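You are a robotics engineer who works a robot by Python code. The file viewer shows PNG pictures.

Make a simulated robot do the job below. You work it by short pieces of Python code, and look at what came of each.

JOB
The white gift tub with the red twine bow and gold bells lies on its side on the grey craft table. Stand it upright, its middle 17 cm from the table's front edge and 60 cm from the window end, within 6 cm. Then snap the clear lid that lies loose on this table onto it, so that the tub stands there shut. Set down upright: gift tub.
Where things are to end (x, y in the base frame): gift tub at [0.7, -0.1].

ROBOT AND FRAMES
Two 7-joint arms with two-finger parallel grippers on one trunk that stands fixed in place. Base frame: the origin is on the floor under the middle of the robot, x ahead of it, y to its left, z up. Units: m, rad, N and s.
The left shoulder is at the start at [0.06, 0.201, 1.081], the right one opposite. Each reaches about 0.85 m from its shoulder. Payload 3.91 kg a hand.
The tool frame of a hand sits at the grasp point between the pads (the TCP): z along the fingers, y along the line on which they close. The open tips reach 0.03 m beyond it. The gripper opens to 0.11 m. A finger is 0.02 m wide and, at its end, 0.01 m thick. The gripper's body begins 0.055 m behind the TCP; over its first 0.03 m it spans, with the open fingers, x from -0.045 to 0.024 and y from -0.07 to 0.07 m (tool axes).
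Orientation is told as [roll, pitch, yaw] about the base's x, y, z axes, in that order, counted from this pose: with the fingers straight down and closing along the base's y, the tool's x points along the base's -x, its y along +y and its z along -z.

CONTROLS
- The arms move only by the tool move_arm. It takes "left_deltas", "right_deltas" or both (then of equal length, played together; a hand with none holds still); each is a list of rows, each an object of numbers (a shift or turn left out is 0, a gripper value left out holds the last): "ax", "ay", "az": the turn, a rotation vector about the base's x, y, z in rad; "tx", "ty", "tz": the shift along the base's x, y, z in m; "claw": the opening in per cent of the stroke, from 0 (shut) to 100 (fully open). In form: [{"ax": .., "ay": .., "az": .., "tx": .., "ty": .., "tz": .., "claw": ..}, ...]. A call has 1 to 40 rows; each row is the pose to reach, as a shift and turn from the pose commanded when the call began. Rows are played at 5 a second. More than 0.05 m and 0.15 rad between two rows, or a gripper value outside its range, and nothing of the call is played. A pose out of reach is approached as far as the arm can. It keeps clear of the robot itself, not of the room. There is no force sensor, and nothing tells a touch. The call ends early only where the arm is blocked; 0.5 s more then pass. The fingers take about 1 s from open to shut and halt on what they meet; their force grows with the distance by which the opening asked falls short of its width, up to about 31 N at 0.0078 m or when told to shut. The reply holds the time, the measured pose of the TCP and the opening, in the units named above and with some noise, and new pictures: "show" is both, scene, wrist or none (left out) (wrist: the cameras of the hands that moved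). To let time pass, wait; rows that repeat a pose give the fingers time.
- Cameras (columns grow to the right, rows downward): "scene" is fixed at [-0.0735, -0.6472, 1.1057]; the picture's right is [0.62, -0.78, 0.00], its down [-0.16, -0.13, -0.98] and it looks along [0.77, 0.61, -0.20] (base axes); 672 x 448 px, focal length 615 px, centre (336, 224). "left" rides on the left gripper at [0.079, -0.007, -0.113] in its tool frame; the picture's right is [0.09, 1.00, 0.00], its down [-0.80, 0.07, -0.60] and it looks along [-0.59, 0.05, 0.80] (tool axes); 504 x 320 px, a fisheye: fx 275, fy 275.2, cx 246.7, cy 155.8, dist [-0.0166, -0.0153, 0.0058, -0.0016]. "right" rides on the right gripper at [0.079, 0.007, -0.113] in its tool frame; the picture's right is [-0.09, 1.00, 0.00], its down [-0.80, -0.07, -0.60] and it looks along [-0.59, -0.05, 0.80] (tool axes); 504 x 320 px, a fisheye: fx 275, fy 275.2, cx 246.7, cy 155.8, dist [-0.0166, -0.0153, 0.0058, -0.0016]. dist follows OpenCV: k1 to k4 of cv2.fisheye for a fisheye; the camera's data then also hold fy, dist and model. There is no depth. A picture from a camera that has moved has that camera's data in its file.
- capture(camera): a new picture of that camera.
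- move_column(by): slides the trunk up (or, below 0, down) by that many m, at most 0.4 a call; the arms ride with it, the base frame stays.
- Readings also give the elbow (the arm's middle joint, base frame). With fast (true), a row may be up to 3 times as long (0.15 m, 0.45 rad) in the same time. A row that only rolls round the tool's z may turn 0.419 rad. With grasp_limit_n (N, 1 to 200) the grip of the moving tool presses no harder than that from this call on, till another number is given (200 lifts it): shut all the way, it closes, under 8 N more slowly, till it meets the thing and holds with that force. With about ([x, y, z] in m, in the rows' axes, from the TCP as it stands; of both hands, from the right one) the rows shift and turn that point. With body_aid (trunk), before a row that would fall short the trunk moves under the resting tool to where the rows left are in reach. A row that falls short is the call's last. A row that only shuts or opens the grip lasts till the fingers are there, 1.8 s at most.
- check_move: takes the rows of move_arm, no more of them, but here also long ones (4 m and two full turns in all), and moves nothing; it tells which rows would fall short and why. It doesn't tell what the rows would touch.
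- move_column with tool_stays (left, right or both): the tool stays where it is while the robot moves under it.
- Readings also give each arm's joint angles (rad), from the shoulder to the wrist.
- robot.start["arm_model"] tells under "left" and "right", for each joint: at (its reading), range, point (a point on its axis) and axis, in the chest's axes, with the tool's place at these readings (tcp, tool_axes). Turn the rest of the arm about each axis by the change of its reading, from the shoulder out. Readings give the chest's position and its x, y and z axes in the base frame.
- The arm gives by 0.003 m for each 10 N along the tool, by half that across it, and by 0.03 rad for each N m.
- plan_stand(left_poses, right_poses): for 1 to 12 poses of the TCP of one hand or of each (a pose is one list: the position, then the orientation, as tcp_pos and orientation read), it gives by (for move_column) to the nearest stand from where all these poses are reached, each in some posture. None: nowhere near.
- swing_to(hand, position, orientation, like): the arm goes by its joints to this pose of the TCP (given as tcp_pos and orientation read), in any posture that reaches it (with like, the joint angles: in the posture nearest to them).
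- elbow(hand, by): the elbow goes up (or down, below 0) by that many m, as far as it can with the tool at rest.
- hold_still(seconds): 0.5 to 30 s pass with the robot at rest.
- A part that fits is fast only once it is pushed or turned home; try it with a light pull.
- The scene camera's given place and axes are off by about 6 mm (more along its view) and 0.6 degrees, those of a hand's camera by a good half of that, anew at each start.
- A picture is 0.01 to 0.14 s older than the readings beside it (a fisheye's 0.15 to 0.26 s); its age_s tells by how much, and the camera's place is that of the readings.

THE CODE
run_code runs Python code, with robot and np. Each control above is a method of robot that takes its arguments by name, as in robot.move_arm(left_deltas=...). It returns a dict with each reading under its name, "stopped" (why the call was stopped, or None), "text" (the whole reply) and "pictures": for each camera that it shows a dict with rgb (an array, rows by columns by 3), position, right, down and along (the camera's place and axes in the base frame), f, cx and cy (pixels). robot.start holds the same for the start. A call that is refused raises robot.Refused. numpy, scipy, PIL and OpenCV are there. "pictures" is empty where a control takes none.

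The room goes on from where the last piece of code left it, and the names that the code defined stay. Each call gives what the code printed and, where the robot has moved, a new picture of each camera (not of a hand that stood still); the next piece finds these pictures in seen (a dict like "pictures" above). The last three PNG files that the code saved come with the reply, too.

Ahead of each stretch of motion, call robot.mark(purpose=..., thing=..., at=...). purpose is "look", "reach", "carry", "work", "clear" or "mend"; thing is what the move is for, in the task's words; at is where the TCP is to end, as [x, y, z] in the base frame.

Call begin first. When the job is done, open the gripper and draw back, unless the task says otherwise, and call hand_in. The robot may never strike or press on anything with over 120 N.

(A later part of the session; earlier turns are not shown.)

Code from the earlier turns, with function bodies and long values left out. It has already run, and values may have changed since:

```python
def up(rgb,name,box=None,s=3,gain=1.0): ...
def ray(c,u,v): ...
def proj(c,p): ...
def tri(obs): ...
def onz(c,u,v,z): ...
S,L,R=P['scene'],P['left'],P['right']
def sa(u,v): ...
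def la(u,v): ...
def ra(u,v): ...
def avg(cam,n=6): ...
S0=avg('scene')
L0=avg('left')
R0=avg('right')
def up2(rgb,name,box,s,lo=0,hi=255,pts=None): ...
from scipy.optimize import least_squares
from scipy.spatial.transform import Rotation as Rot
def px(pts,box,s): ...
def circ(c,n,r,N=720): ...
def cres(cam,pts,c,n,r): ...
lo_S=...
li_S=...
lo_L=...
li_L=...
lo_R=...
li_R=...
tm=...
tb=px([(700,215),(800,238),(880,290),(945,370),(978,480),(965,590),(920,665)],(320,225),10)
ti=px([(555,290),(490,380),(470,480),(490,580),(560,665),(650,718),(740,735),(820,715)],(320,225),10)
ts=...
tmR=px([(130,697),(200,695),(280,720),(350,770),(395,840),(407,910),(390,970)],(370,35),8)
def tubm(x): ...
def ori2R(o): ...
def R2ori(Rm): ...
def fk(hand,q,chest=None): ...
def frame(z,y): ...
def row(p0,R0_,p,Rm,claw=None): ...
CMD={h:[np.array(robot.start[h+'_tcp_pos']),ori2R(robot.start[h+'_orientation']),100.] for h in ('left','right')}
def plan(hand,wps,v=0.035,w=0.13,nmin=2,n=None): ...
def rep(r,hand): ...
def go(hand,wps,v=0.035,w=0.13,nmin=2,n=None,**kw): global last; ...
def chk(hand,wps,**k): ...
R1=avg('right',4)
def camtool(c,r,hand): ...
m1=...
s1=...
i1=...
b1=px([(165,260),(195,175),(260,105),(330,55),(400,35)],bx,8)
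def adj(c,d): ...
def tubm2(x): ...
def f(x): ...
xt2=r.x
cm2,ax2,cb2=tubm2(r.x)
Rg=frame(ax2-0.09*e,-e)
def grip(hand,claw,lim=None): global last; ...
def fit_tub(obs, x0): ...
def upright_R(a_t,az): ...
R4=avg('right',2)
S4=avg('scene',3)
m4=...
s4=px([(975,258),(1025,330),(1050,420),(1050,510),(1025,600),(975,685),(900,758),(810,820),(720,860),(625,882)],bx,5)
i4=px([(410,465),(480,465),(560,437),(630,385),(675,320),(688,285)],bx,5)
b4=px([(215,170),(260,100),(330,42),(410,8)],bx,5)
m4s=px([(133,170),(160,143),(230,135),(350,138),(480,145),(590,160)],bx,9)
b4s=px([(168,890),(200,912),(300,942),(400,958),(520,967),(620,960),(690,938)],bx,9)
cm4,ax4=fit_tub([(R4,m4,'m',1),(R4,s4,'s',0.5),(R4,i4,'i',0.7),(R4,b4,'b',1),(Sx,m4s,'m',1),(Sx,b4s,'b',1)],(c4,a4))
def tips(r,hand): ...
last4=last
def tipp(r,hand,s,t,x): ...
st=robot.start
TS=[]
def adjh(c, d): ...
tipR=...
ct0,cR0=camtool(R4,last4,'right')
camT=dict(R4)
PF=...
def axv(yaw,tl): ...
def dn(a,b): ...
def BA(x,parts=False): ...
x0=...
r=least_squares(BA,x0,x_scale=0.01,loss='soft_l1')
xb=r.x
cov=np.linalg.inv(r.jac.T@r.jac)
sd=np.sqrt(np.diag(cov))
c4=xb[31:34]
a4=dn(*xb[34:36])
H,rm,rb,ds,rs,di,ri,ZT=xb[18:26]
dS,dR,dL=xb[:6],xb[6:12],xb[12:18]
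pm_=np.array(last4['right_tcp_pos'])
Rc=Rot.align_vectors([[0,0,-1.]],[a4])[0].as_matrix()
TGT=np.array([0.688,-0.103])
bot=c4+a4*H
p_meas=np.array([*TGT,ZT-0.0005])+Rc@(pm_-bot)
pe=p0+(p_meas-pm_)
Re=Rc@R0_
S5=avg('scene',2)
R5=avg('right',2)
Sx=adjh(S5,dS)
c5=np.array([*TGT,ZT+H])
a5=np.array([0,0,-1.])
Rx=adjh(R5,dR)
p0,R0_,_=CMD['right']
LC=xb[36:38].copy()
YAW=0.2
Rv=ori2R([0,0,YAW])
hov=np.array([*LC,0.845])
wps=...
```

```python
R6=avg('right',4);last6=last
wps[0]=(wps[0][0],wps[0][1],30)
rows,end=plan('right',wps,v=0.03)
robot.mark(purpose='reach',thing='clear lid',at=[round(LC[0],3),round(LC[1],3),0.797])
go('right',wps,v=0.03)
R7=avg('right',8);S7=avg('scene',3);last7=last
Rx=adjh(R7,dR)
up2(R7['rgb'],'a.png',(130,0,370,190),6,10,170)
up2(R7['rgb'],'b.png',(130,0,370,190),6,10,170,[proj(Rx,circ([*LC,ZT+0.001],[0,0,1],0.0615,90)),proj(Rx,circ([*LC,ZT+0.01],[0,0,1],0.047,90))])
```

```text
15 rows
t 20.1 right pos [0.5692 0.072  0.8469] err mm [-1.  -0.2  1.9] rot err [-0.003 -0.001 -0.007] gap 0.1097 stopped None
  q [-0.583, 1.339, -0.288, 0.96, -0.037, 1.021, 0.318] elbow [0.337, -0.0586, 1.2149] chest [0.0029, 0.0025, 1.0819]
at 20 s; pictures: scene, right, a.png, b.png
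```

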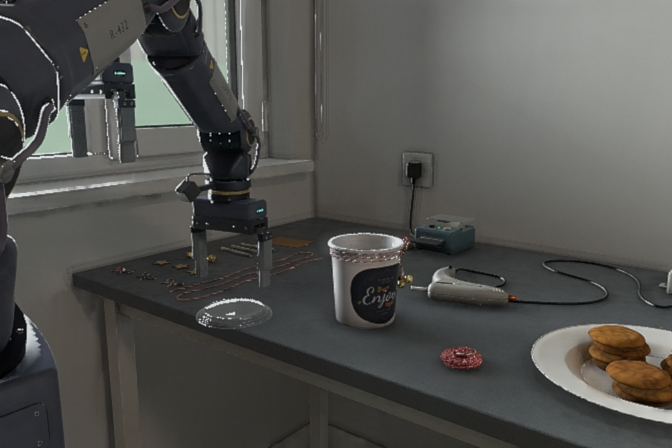

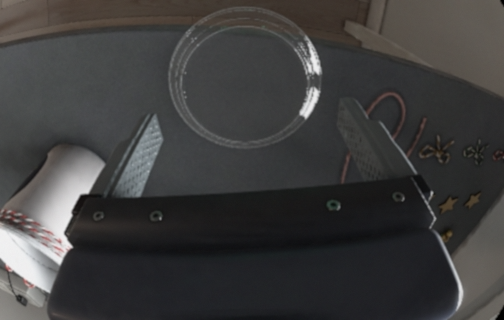

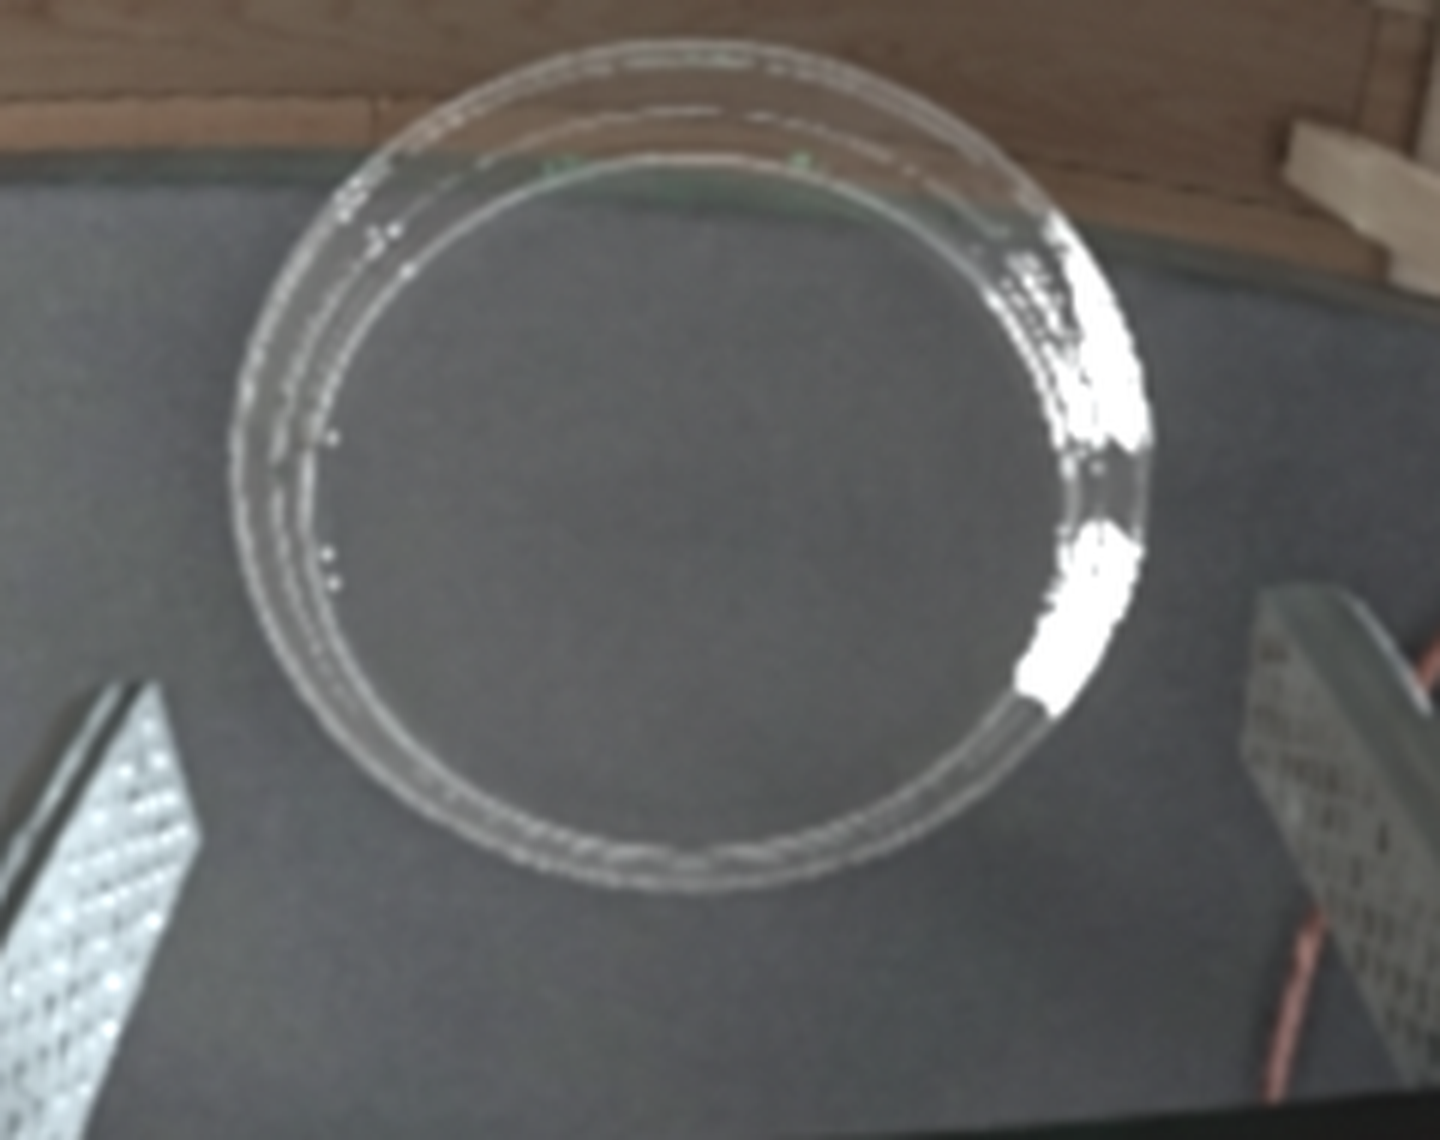

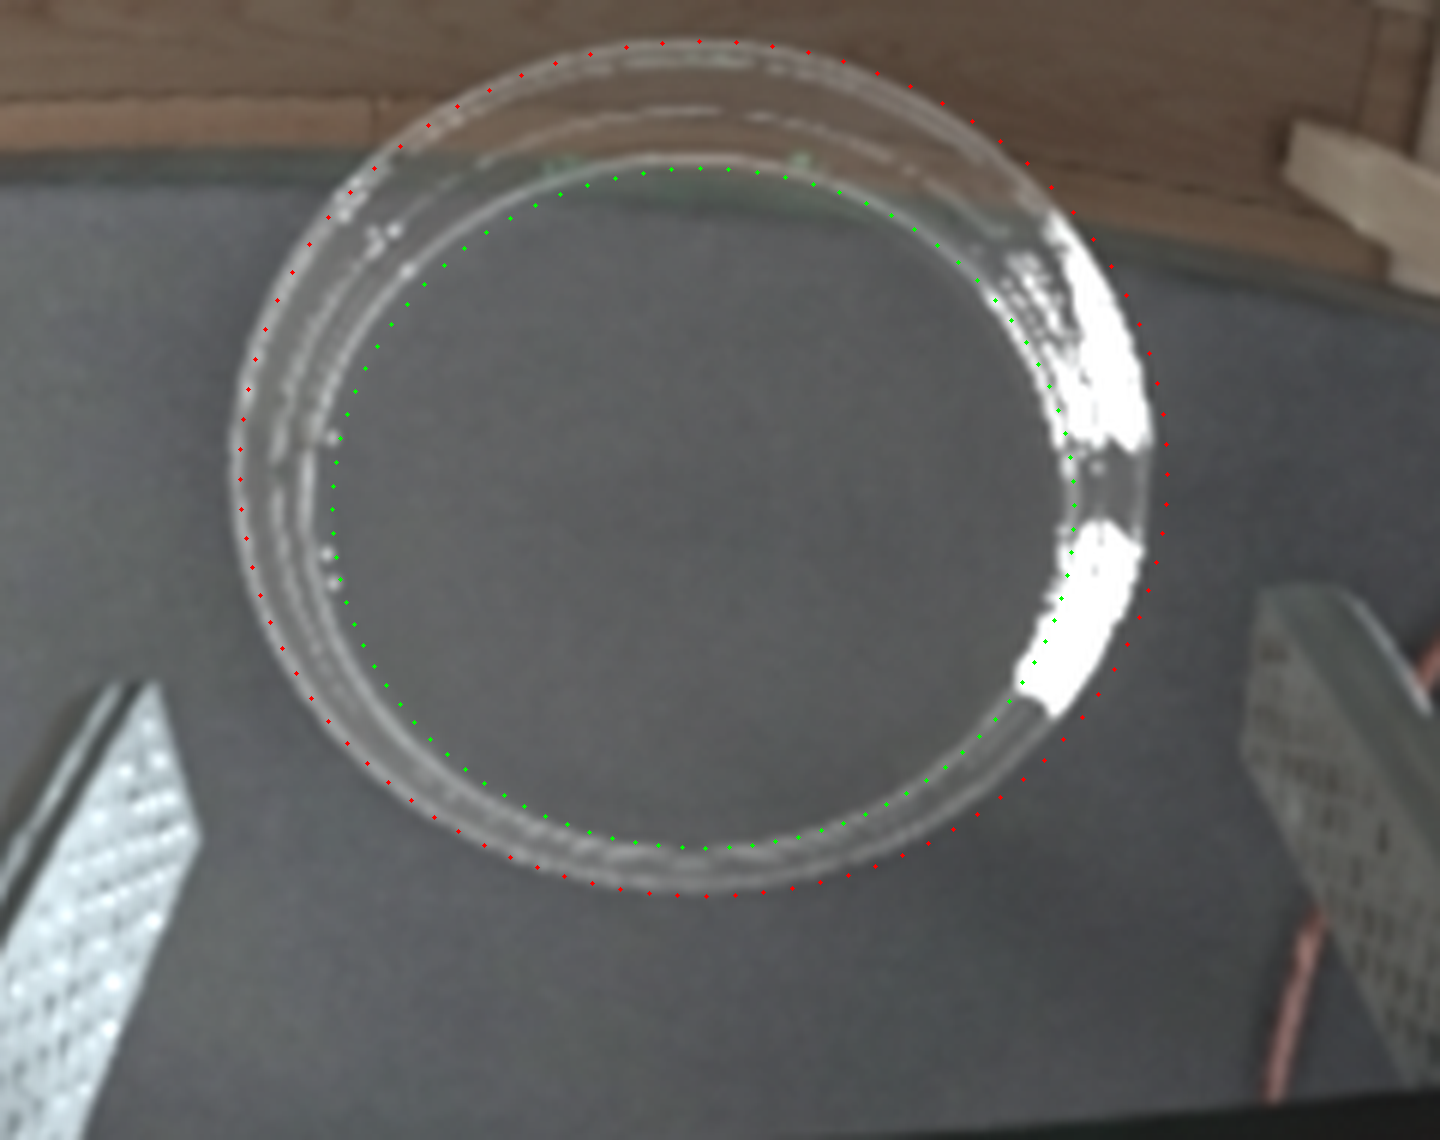

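```python
bx=(130,0)
r1=px([(233,470),(243,370),(285,270),(350,185),(440,113),(560,62),(690,41),(820,57),(930,103),(1020,175),(1148,490),(1040,728),(960,800),(860,858),(760,884),(690,889),(580,877),(470,835),(370,760),(290,665),(245,560)],bx,6)
r2=px([(450,120),(530,85),(600,68),(690,60),(780,68),(860,92),(940,132)],bx,6)
r3=px([(278,450),(292,380),(330,305),(440,187),(490,160),(560,133),(640,113),(700,110),(760,116),(850,142),(900,165),(990,230),(1100,490),(280,520),(295,595),(320,655),(600,858),(690,864),(780,857),(980,760)],bx,6)
r4=px([(306,490),(322,405),(360,330),(410,268),(480,213),(570,175),(690,159),(800,173),(890,208),(960,260),(1070,490),(1000,715),(930,780),(840,825),(750,848),(640,849),(540,826),(450,780),(380,705),(330,610),(310,545)],bx,6)
def f(x):
    c=x[:2];return np.concatenate([cres(Rx,r1,[*c,ZT+0.0005],[0,0,1],x[2]),cres(Rx,r2,[*c,ZT+x[4]],[0,0,1],x[3]),cres(Rx,r3,[*c,ZT+x[6]],[0,0,1],x[5]),cres(Rx,r4,[*c,ZT+x[8]],[0,0,1],x[7]),[(x[4]-0.003)/0.002]])
r=least_squares(f,[0.57,0.072,0.061,0.06,0.003,0.054,0.006,0.049,0.011],x_scale=0.01);xl=r.x;print(r.x.round(4),np.abs(r.fun).mean())
Sx=adjh(S7,dS);c=xl[:2]
rings=[(xl[2],0.0005),(xl[3],xl[4]),(xl[5],xl[6]),(xl[7],xl[8])]
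up2(S7['rgb'],'a.png',(185,285,285,340),14,20,140,[proj(Sx,circ([*c,ZT+h],[0,0,1],r_,90)) for r_,h in rings])
up2(S7['rgb'],'b.png',(185,285,285,340),14,20,140)
# radial profile of brightness in the hand picture
up2(R7['rgb'],'c.png',(160,0,260,90),13,30,170)
```

```text
[0.5698 0.0703 0.0607 0.0588 0.0031 0.0529 0.0069 0.048  0.0111] 0.2706625151031554
at 20 s; pictures: a.png, b.png, c.png
```

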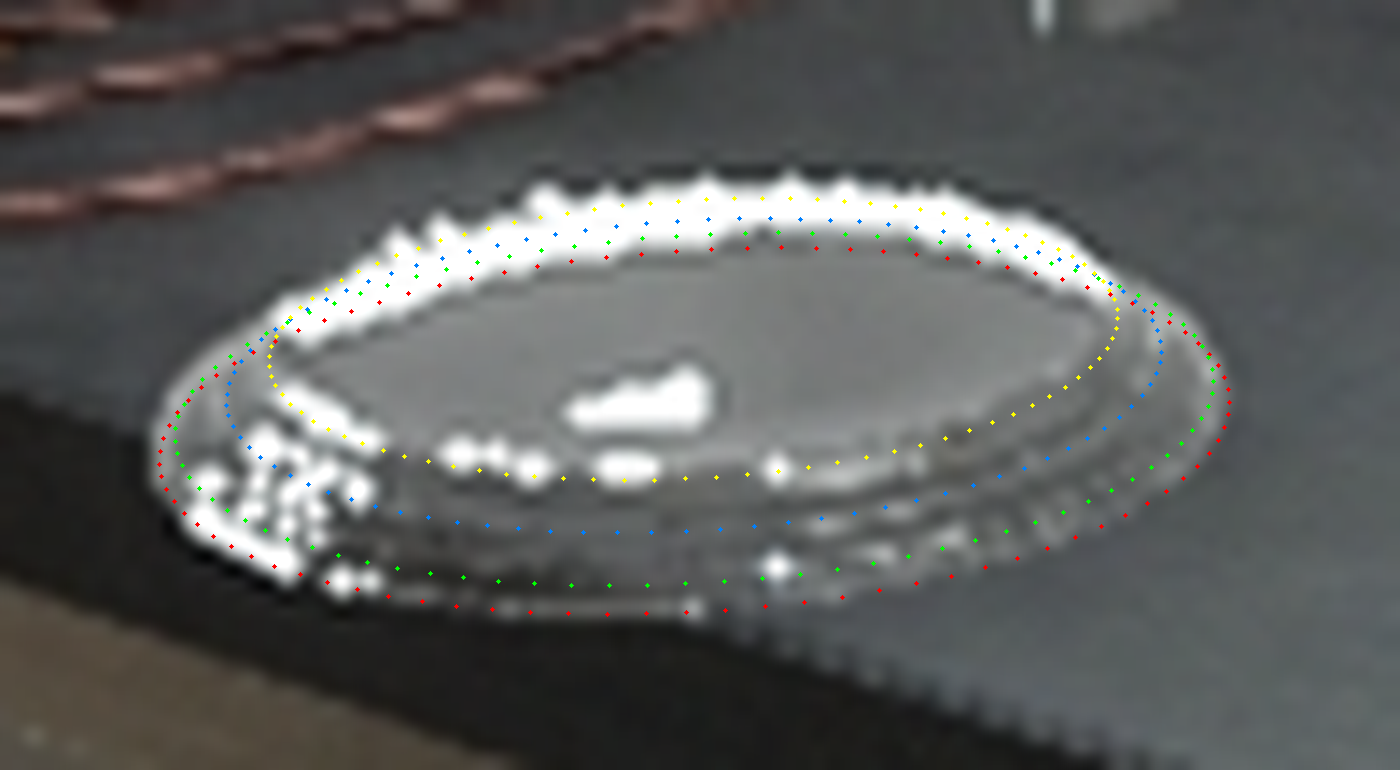

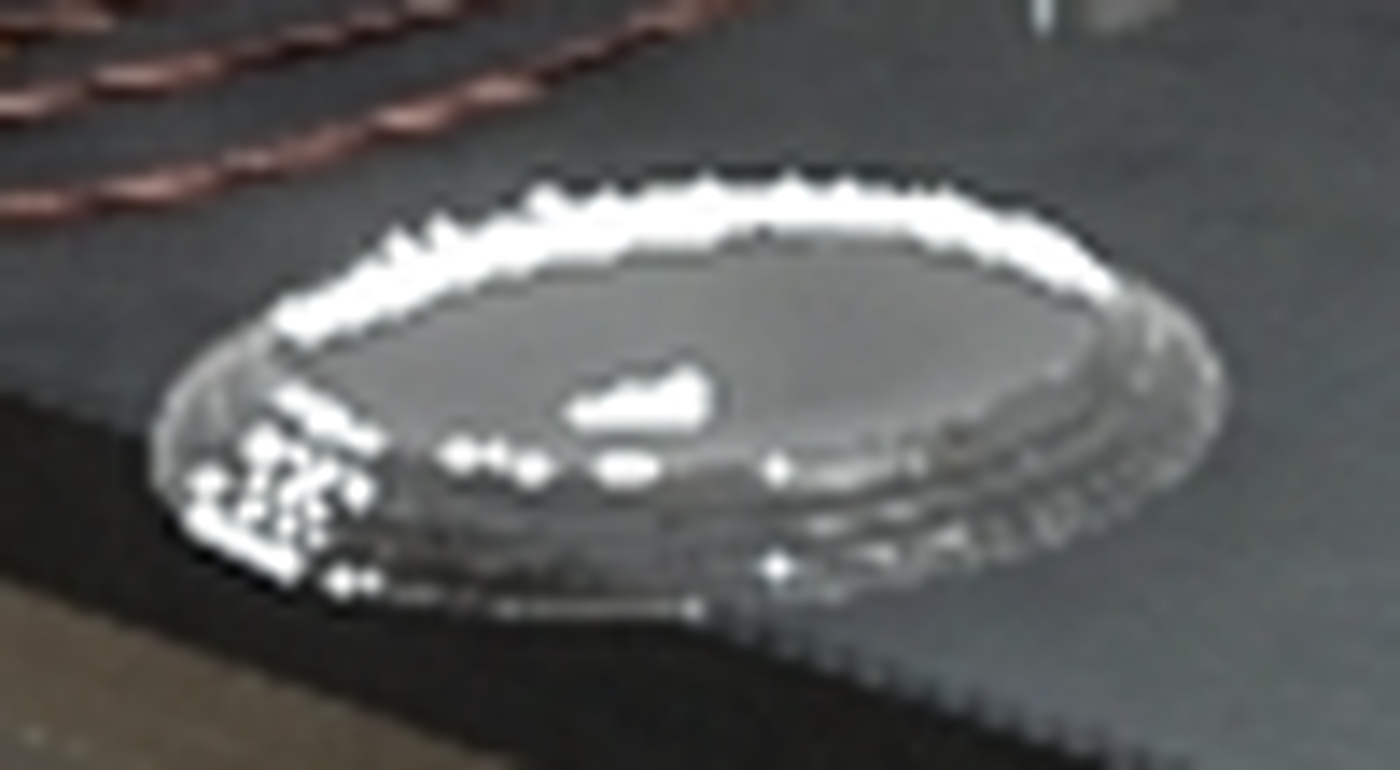

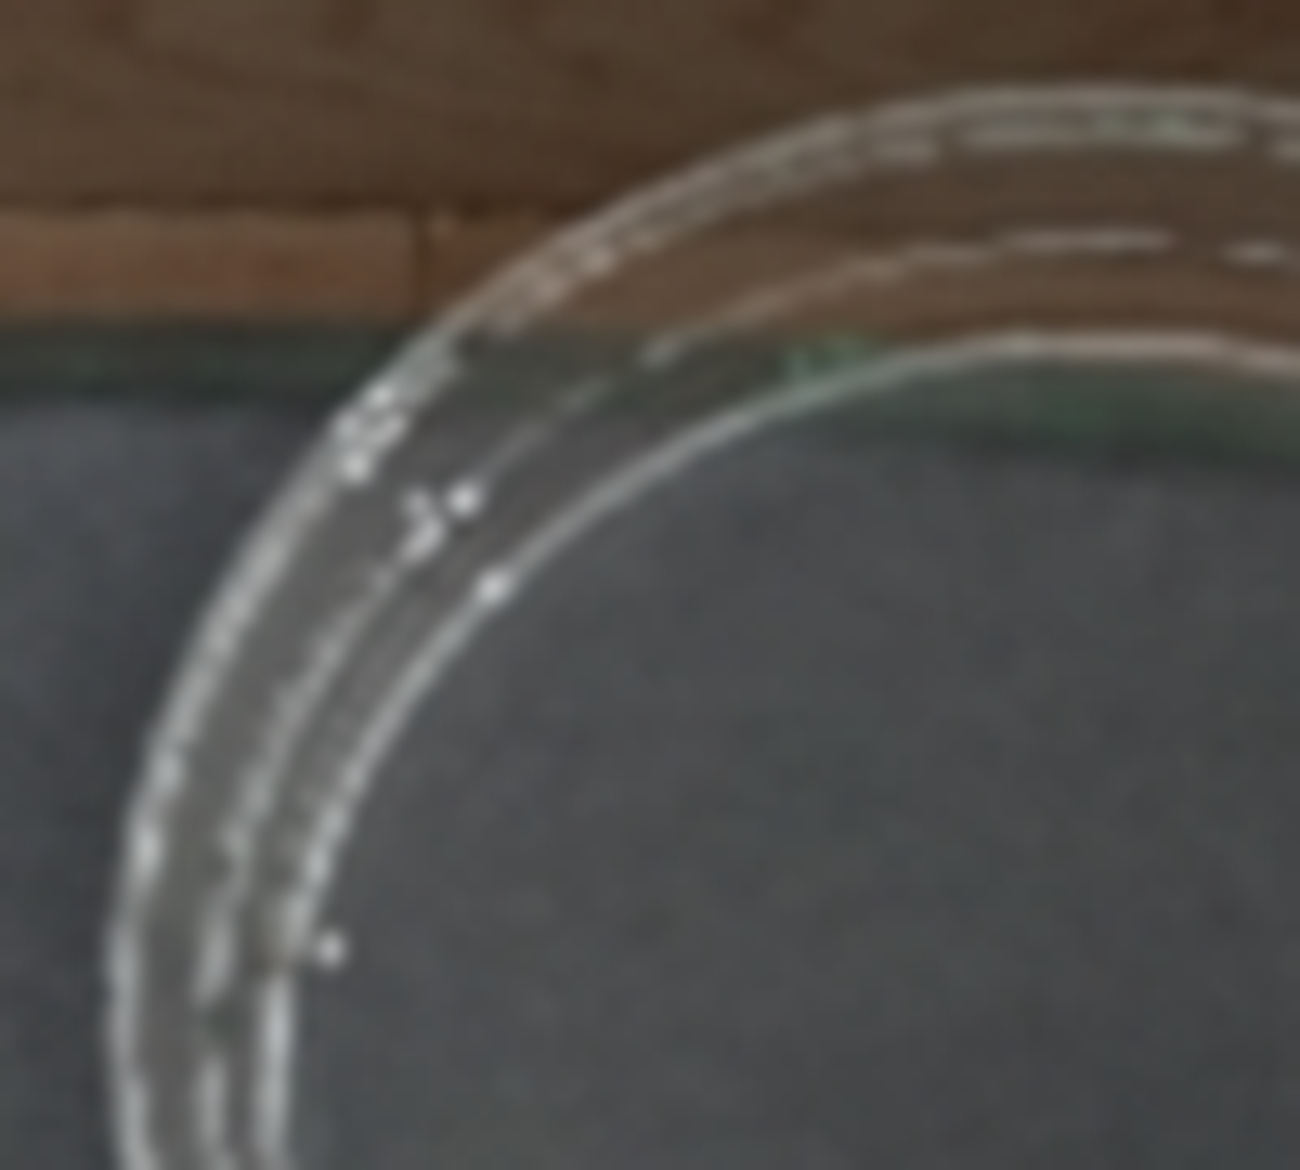

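```python
obs=px([(157,683),(200,838),(1262,595),(1243,755)],(130,0),6)
for (s,x),uv in zip([(-1,.01),(-1,-.01),(1,.01),(1,-.01)],obs):
    p=tipp(last7,'right',s,0,x);print(s,x,uv.round(1),proj(Rx,p)[0].round(1),proj(R7,p)[0].round(1), (ori2R(last7['right_orientation']).T@(onz(Rx,*uv,p[2])-p)*1000).round(1))
print(camtool(R7,last7,'right'))
rr=[robot.capture(camera='right') for i in range(5)]
for q in rr: print(q.get('right_tcp_pos'),q.get('right_orientation'),q['pictures']['right']['position'])
```

```text
-1 0.01 [155.8 113.4] [155.8 112.4] [154.4 112.4] [-0.7 -0.2  0. ]
-1 -0.01 [162.9 139.2] [163.7 139.4] [162.2 139.7] [ 0.2 -0.5  0. ]
1 0.01 [339.9  98.8] [336.5  96.7] [336.9  98.1] [-1.4  2.3 -0. ]
1 -0.01 [336.8 125.4] [334.4 125.5] [334.5 127.1] [-0.1  1.6 -0. ]
(array([ 0.07797114,  0.00735728, -0.11362258]), array([[-0.08618813, -0.80204677, -0.59106151],
       [ 0.99627132, -0.06926906, -0.05135132],
       [ 0.00021119, -0.59329486,  0.80505768]]))
None None [0.4912 0.0646 0.9605]
None None [0.4912 0.0646 0.9605]
None None [0.4912 0.0646 0.9605]
None None [0.4912 0.0646 0.9605]
None None [0.4912 0.0646 0.9605]
at 20 s; pictures: none, as the robot has not moved
```

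```python
LC=np.array([0.5695,0.0696])
off=np.array(last['right_tcp_pos'])-CMD['right'][0]
pgl=np.array([*LC,ZT+0.004+0.03])
Rv2=Rot.from_rotvec([0.002,0.001,0.0]).as_matrix()@Rv
robot.mark(purpose='reach',thing='clear lid',at=pgl.round(3).tolist())
rows=[row(CMD['right'][0],CMD['right'][1],pgl-off+[0,0,dz],Rv2,100) for dz in (0.044,0.030,0.018,0.010,0.005,0.002,0.0)]
last=robot.move_arm(right_deltas=rows);CMD['right']=[pgl-off,Rv2,100];rep(last,'right')
R8=avg('right',6);S8=avg('scene',3);last8=last
Rx=adjh(R8,dR);Sx=adjh(S8,dS)
up2(R8['rgb'],'a.png',(120,20,380,200),6,10,170,[proj(Rx,circ([*xl[:2],ZT+h],[0,0,1],r_,60)) for r_,h in rings])
up2(S8['rgb'],'b.png',(180,275,290,340),12,10,140,[proj(Sx,tips(last,'right'))])
```

```text
t 21.9 right pos [0.5701 0.0703 0.7961] err mm [-0.4  0.5  4.2] rot err [ 0.001 -0.    -0.004] gap 0.1097 stopped None
  q [-0.546, 1.433, -0.279, 0.934, -0.035, 0.946, 0.311] elbow [0.347, -0.0537, 1.1834] chest [0.0024, 0.0024, 1.082]
at 22 s; pictures: scene, right, a.png, b.png
```

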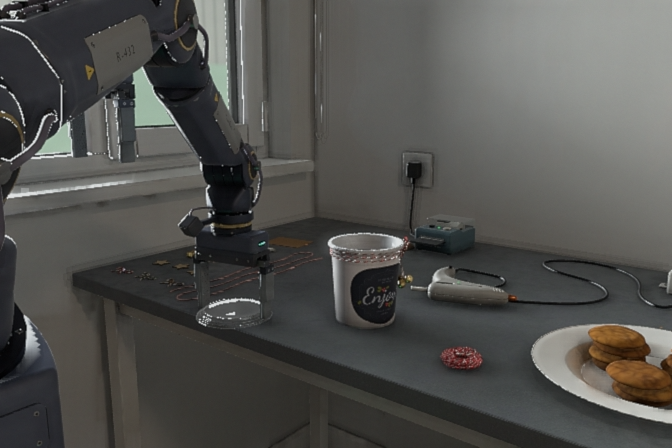

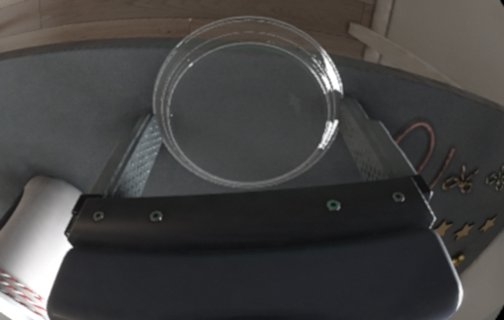

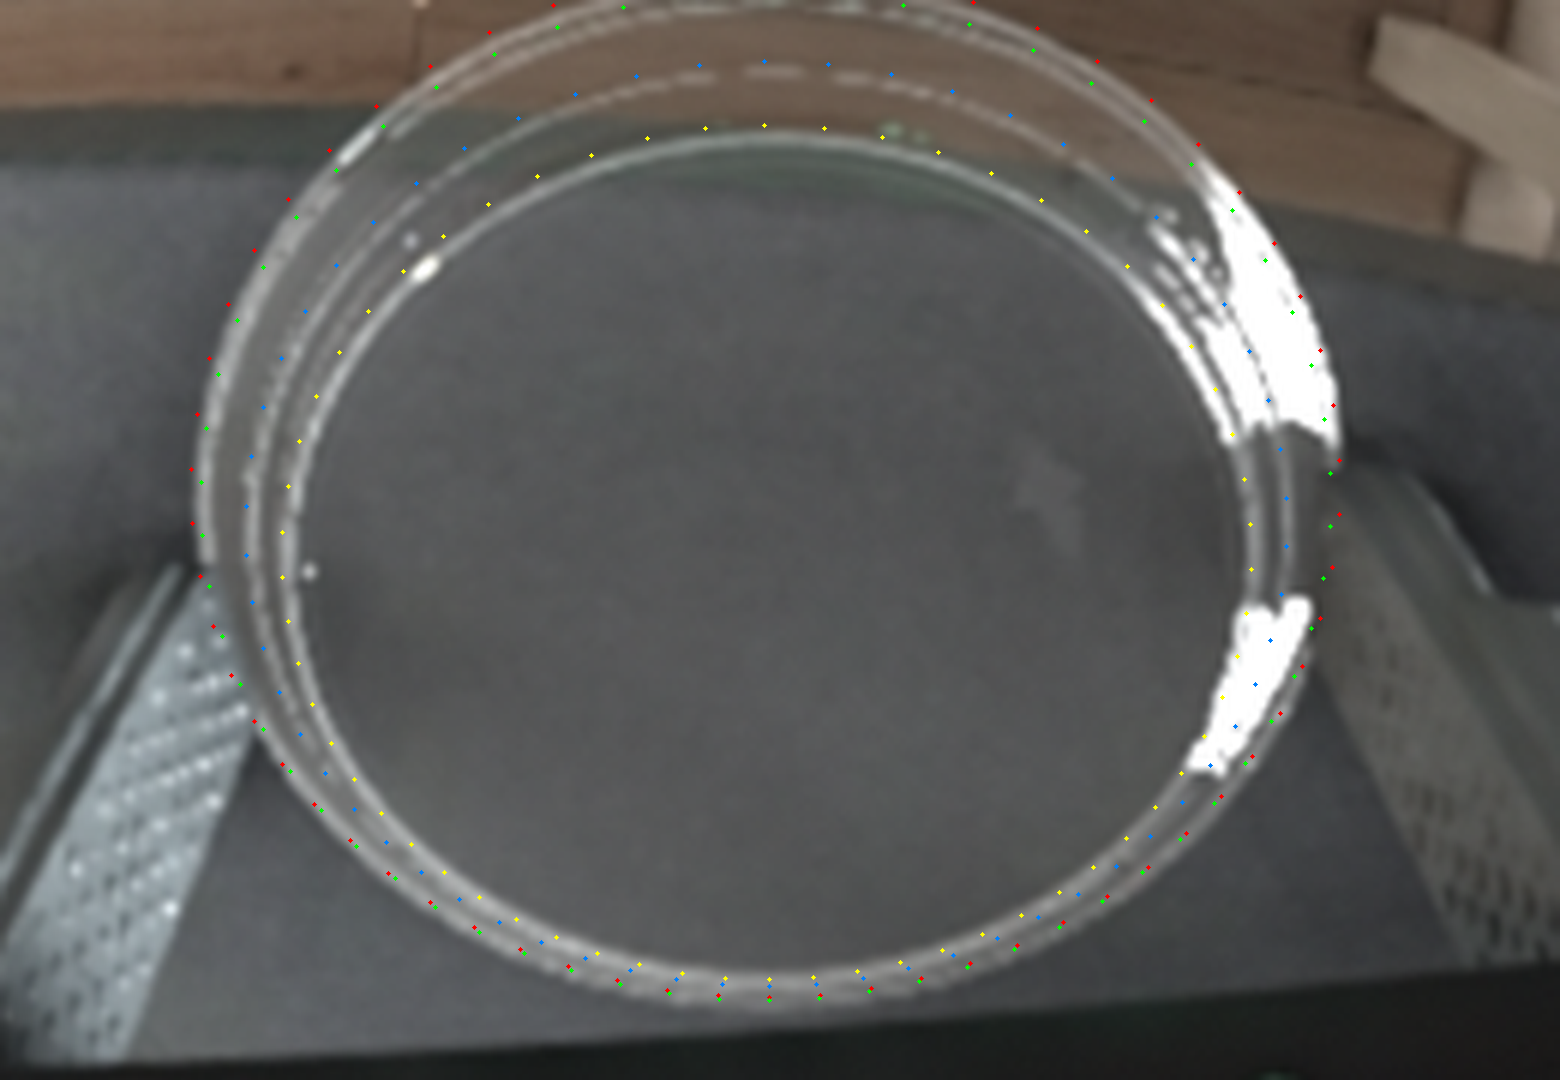

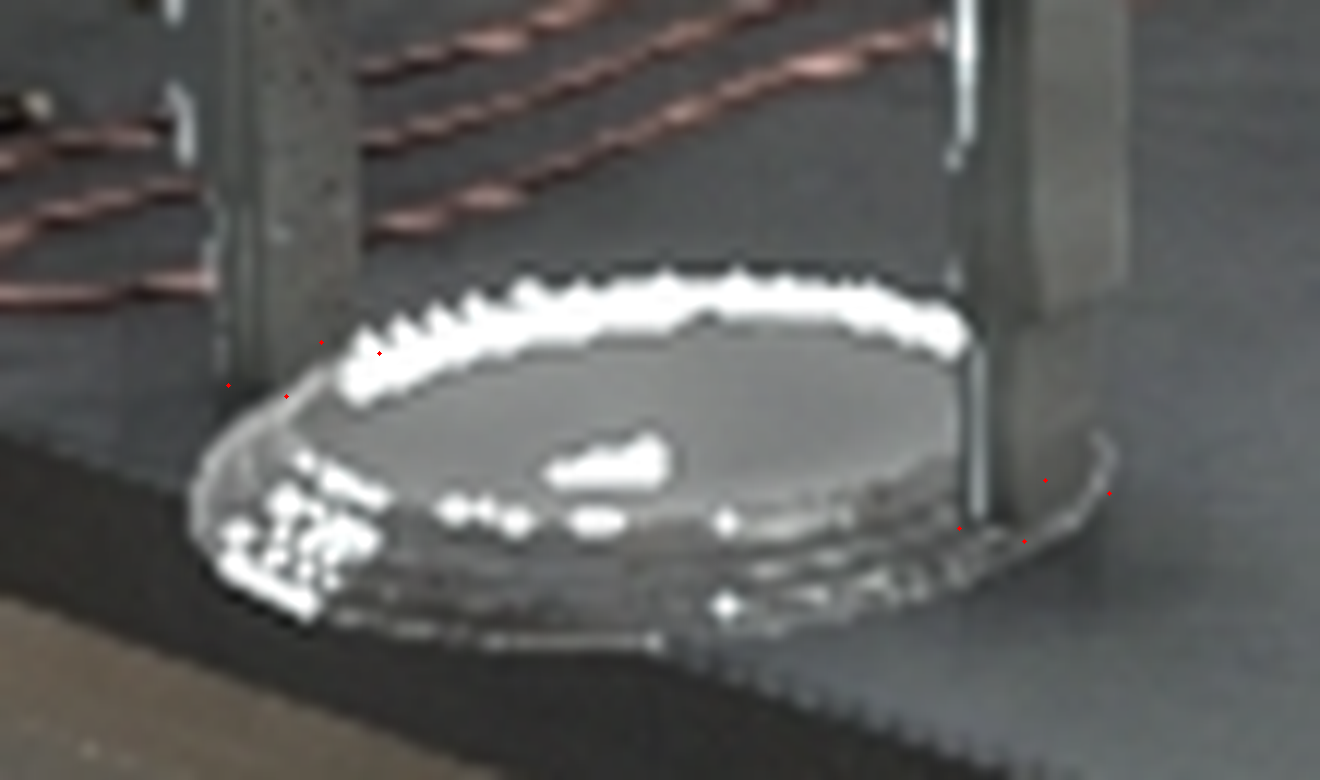

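```python
grip('right',0,10)
R9=avg('right',6);S9=avg('scene',3);last9=last
Rx=adjh(R9,dR);Sx=adjh(S9,dS)
up2(R9['rgb'],'a.png',(120,10,380,200),6,10,170)
up2(S9['rgb'],'b.png',(180,275,290,340),12,10,140)
```

```text
t 24.3 right pos [0.5703 0.0709 0.798 ] err mm [-0.2  1.1  6.1] rot err [-0.001 -0.004  0.001] gap 0.098 stopped None
  q [-0.548, 1.431, -0.281, 0.93, -0.038, 0.948, 0.311] elbow [0.3439, -0.0535, 1.1846] chest [0.0015, 0.001, 1.0819]
at 24 s; pictures: scene, right, a.png, b.png
```

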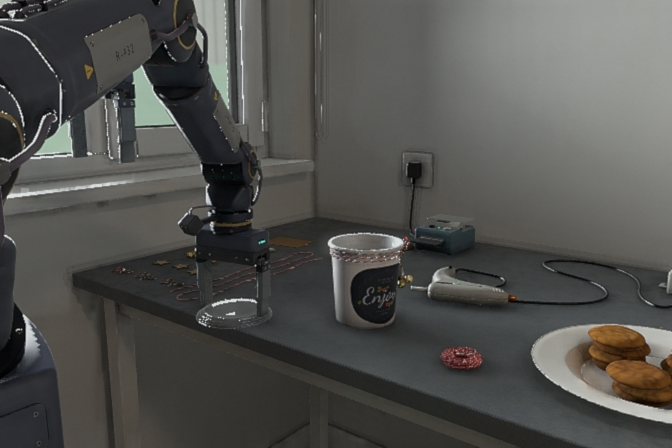

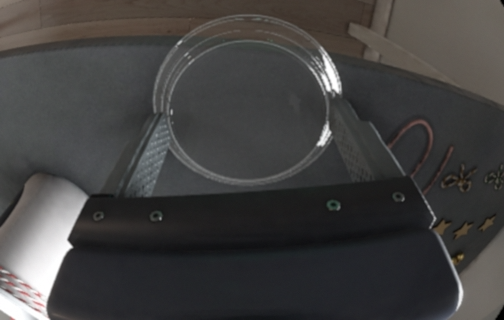

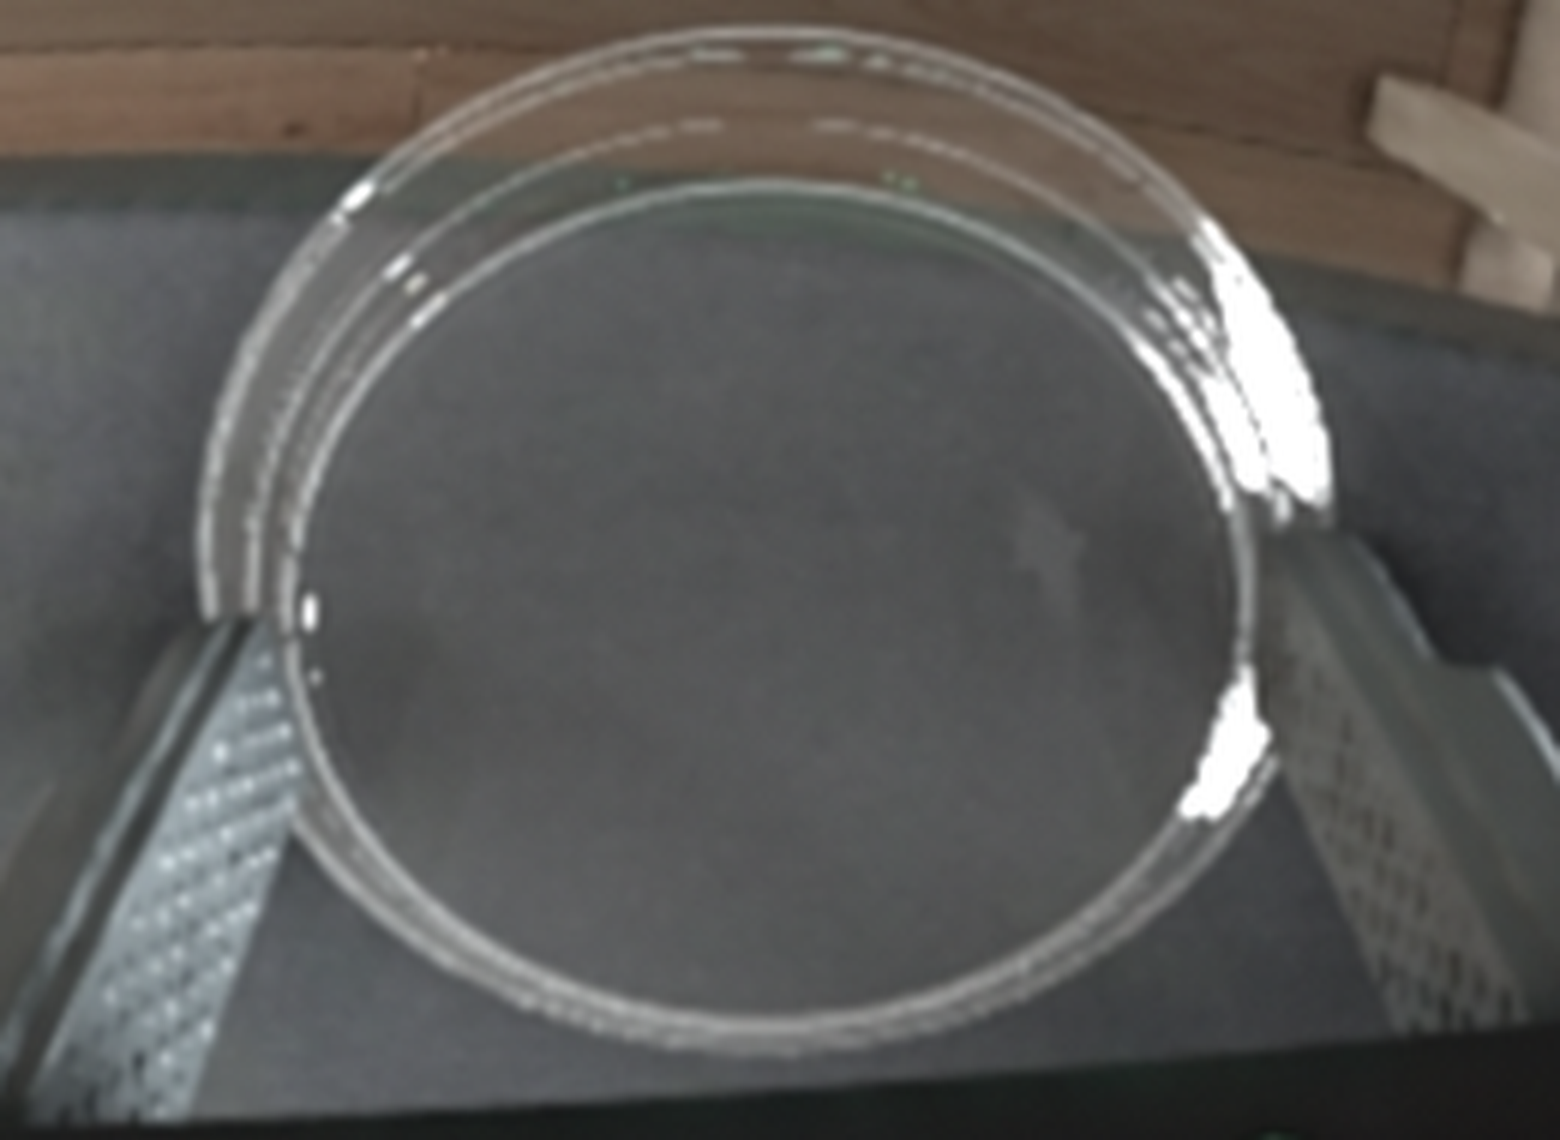

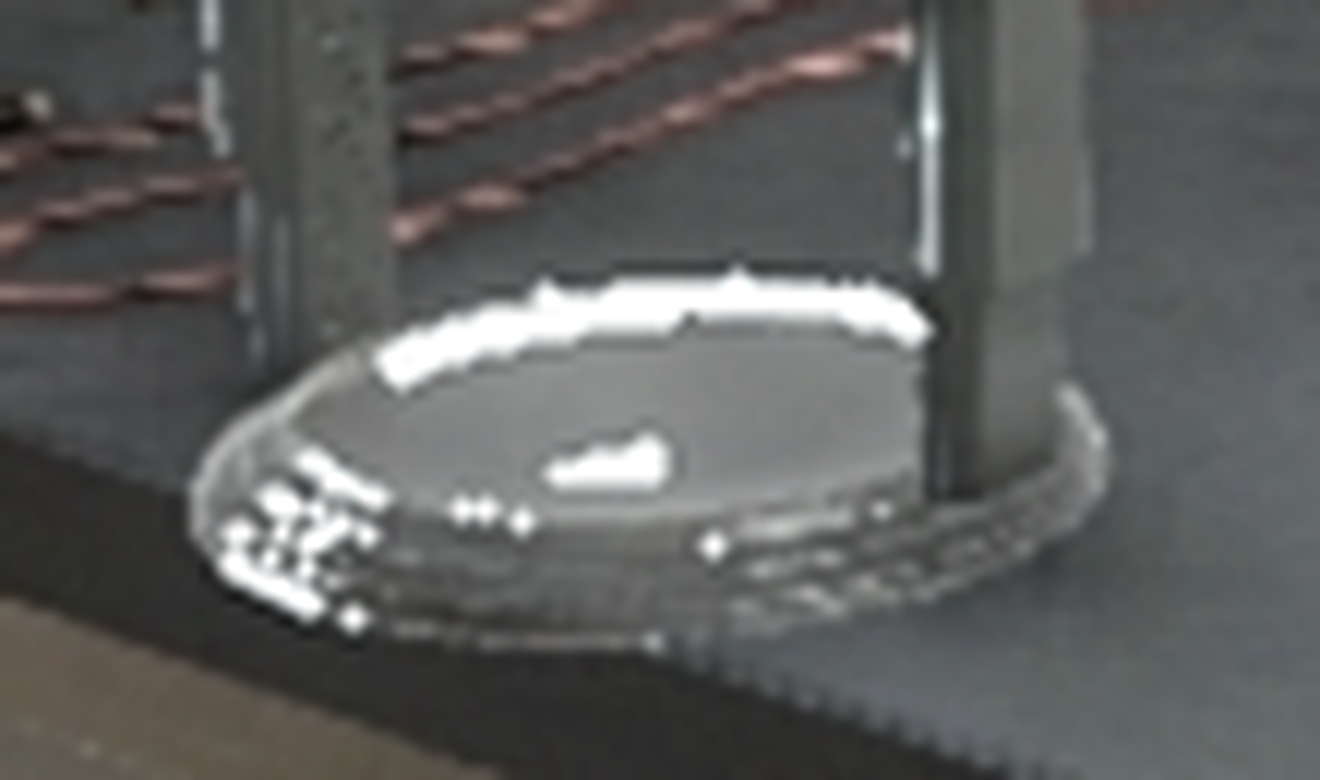

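```python
p0,R0_,_=CMD['right']
robot.mark(purpose='carry',thing='clear lid',at=[0.687,-0.103,0.92])
rows=[row(p0,R0_,p0+[0,0,dz],R0_) for dz in (0.002,0.005,0.010,0.017,0.024)]
last=robot.move_arm(right_deltas=rows);CMD['right'][0]=p0+[0,0,0.024];rep(last,'right')
R10=avg('right',6);S10=avg('scene',3);last10=last
up2(R10['rgb'],'a.png',(120,10,380,200),6,10,170)
up2(S10['rgb'],'b.png',(180,265,290,340),12,10,140)
```

```text
t 25.8 right pos [0.5682 0.0699 0.8183] err mm [-2.3  0.1  2.4] rot err [-0.002 -0.002 -0.001] gap 0.0863 stopped None
  q [-0.56, 1.386, -0.281, 0.956, -0.038, 0.974, 0.311] elbow [0.3416, -0.0553, 1.1991] chest [0.0029, 0.001, 1.0801]
at 26 s; pictures: scene, right, a.png, b.png
```

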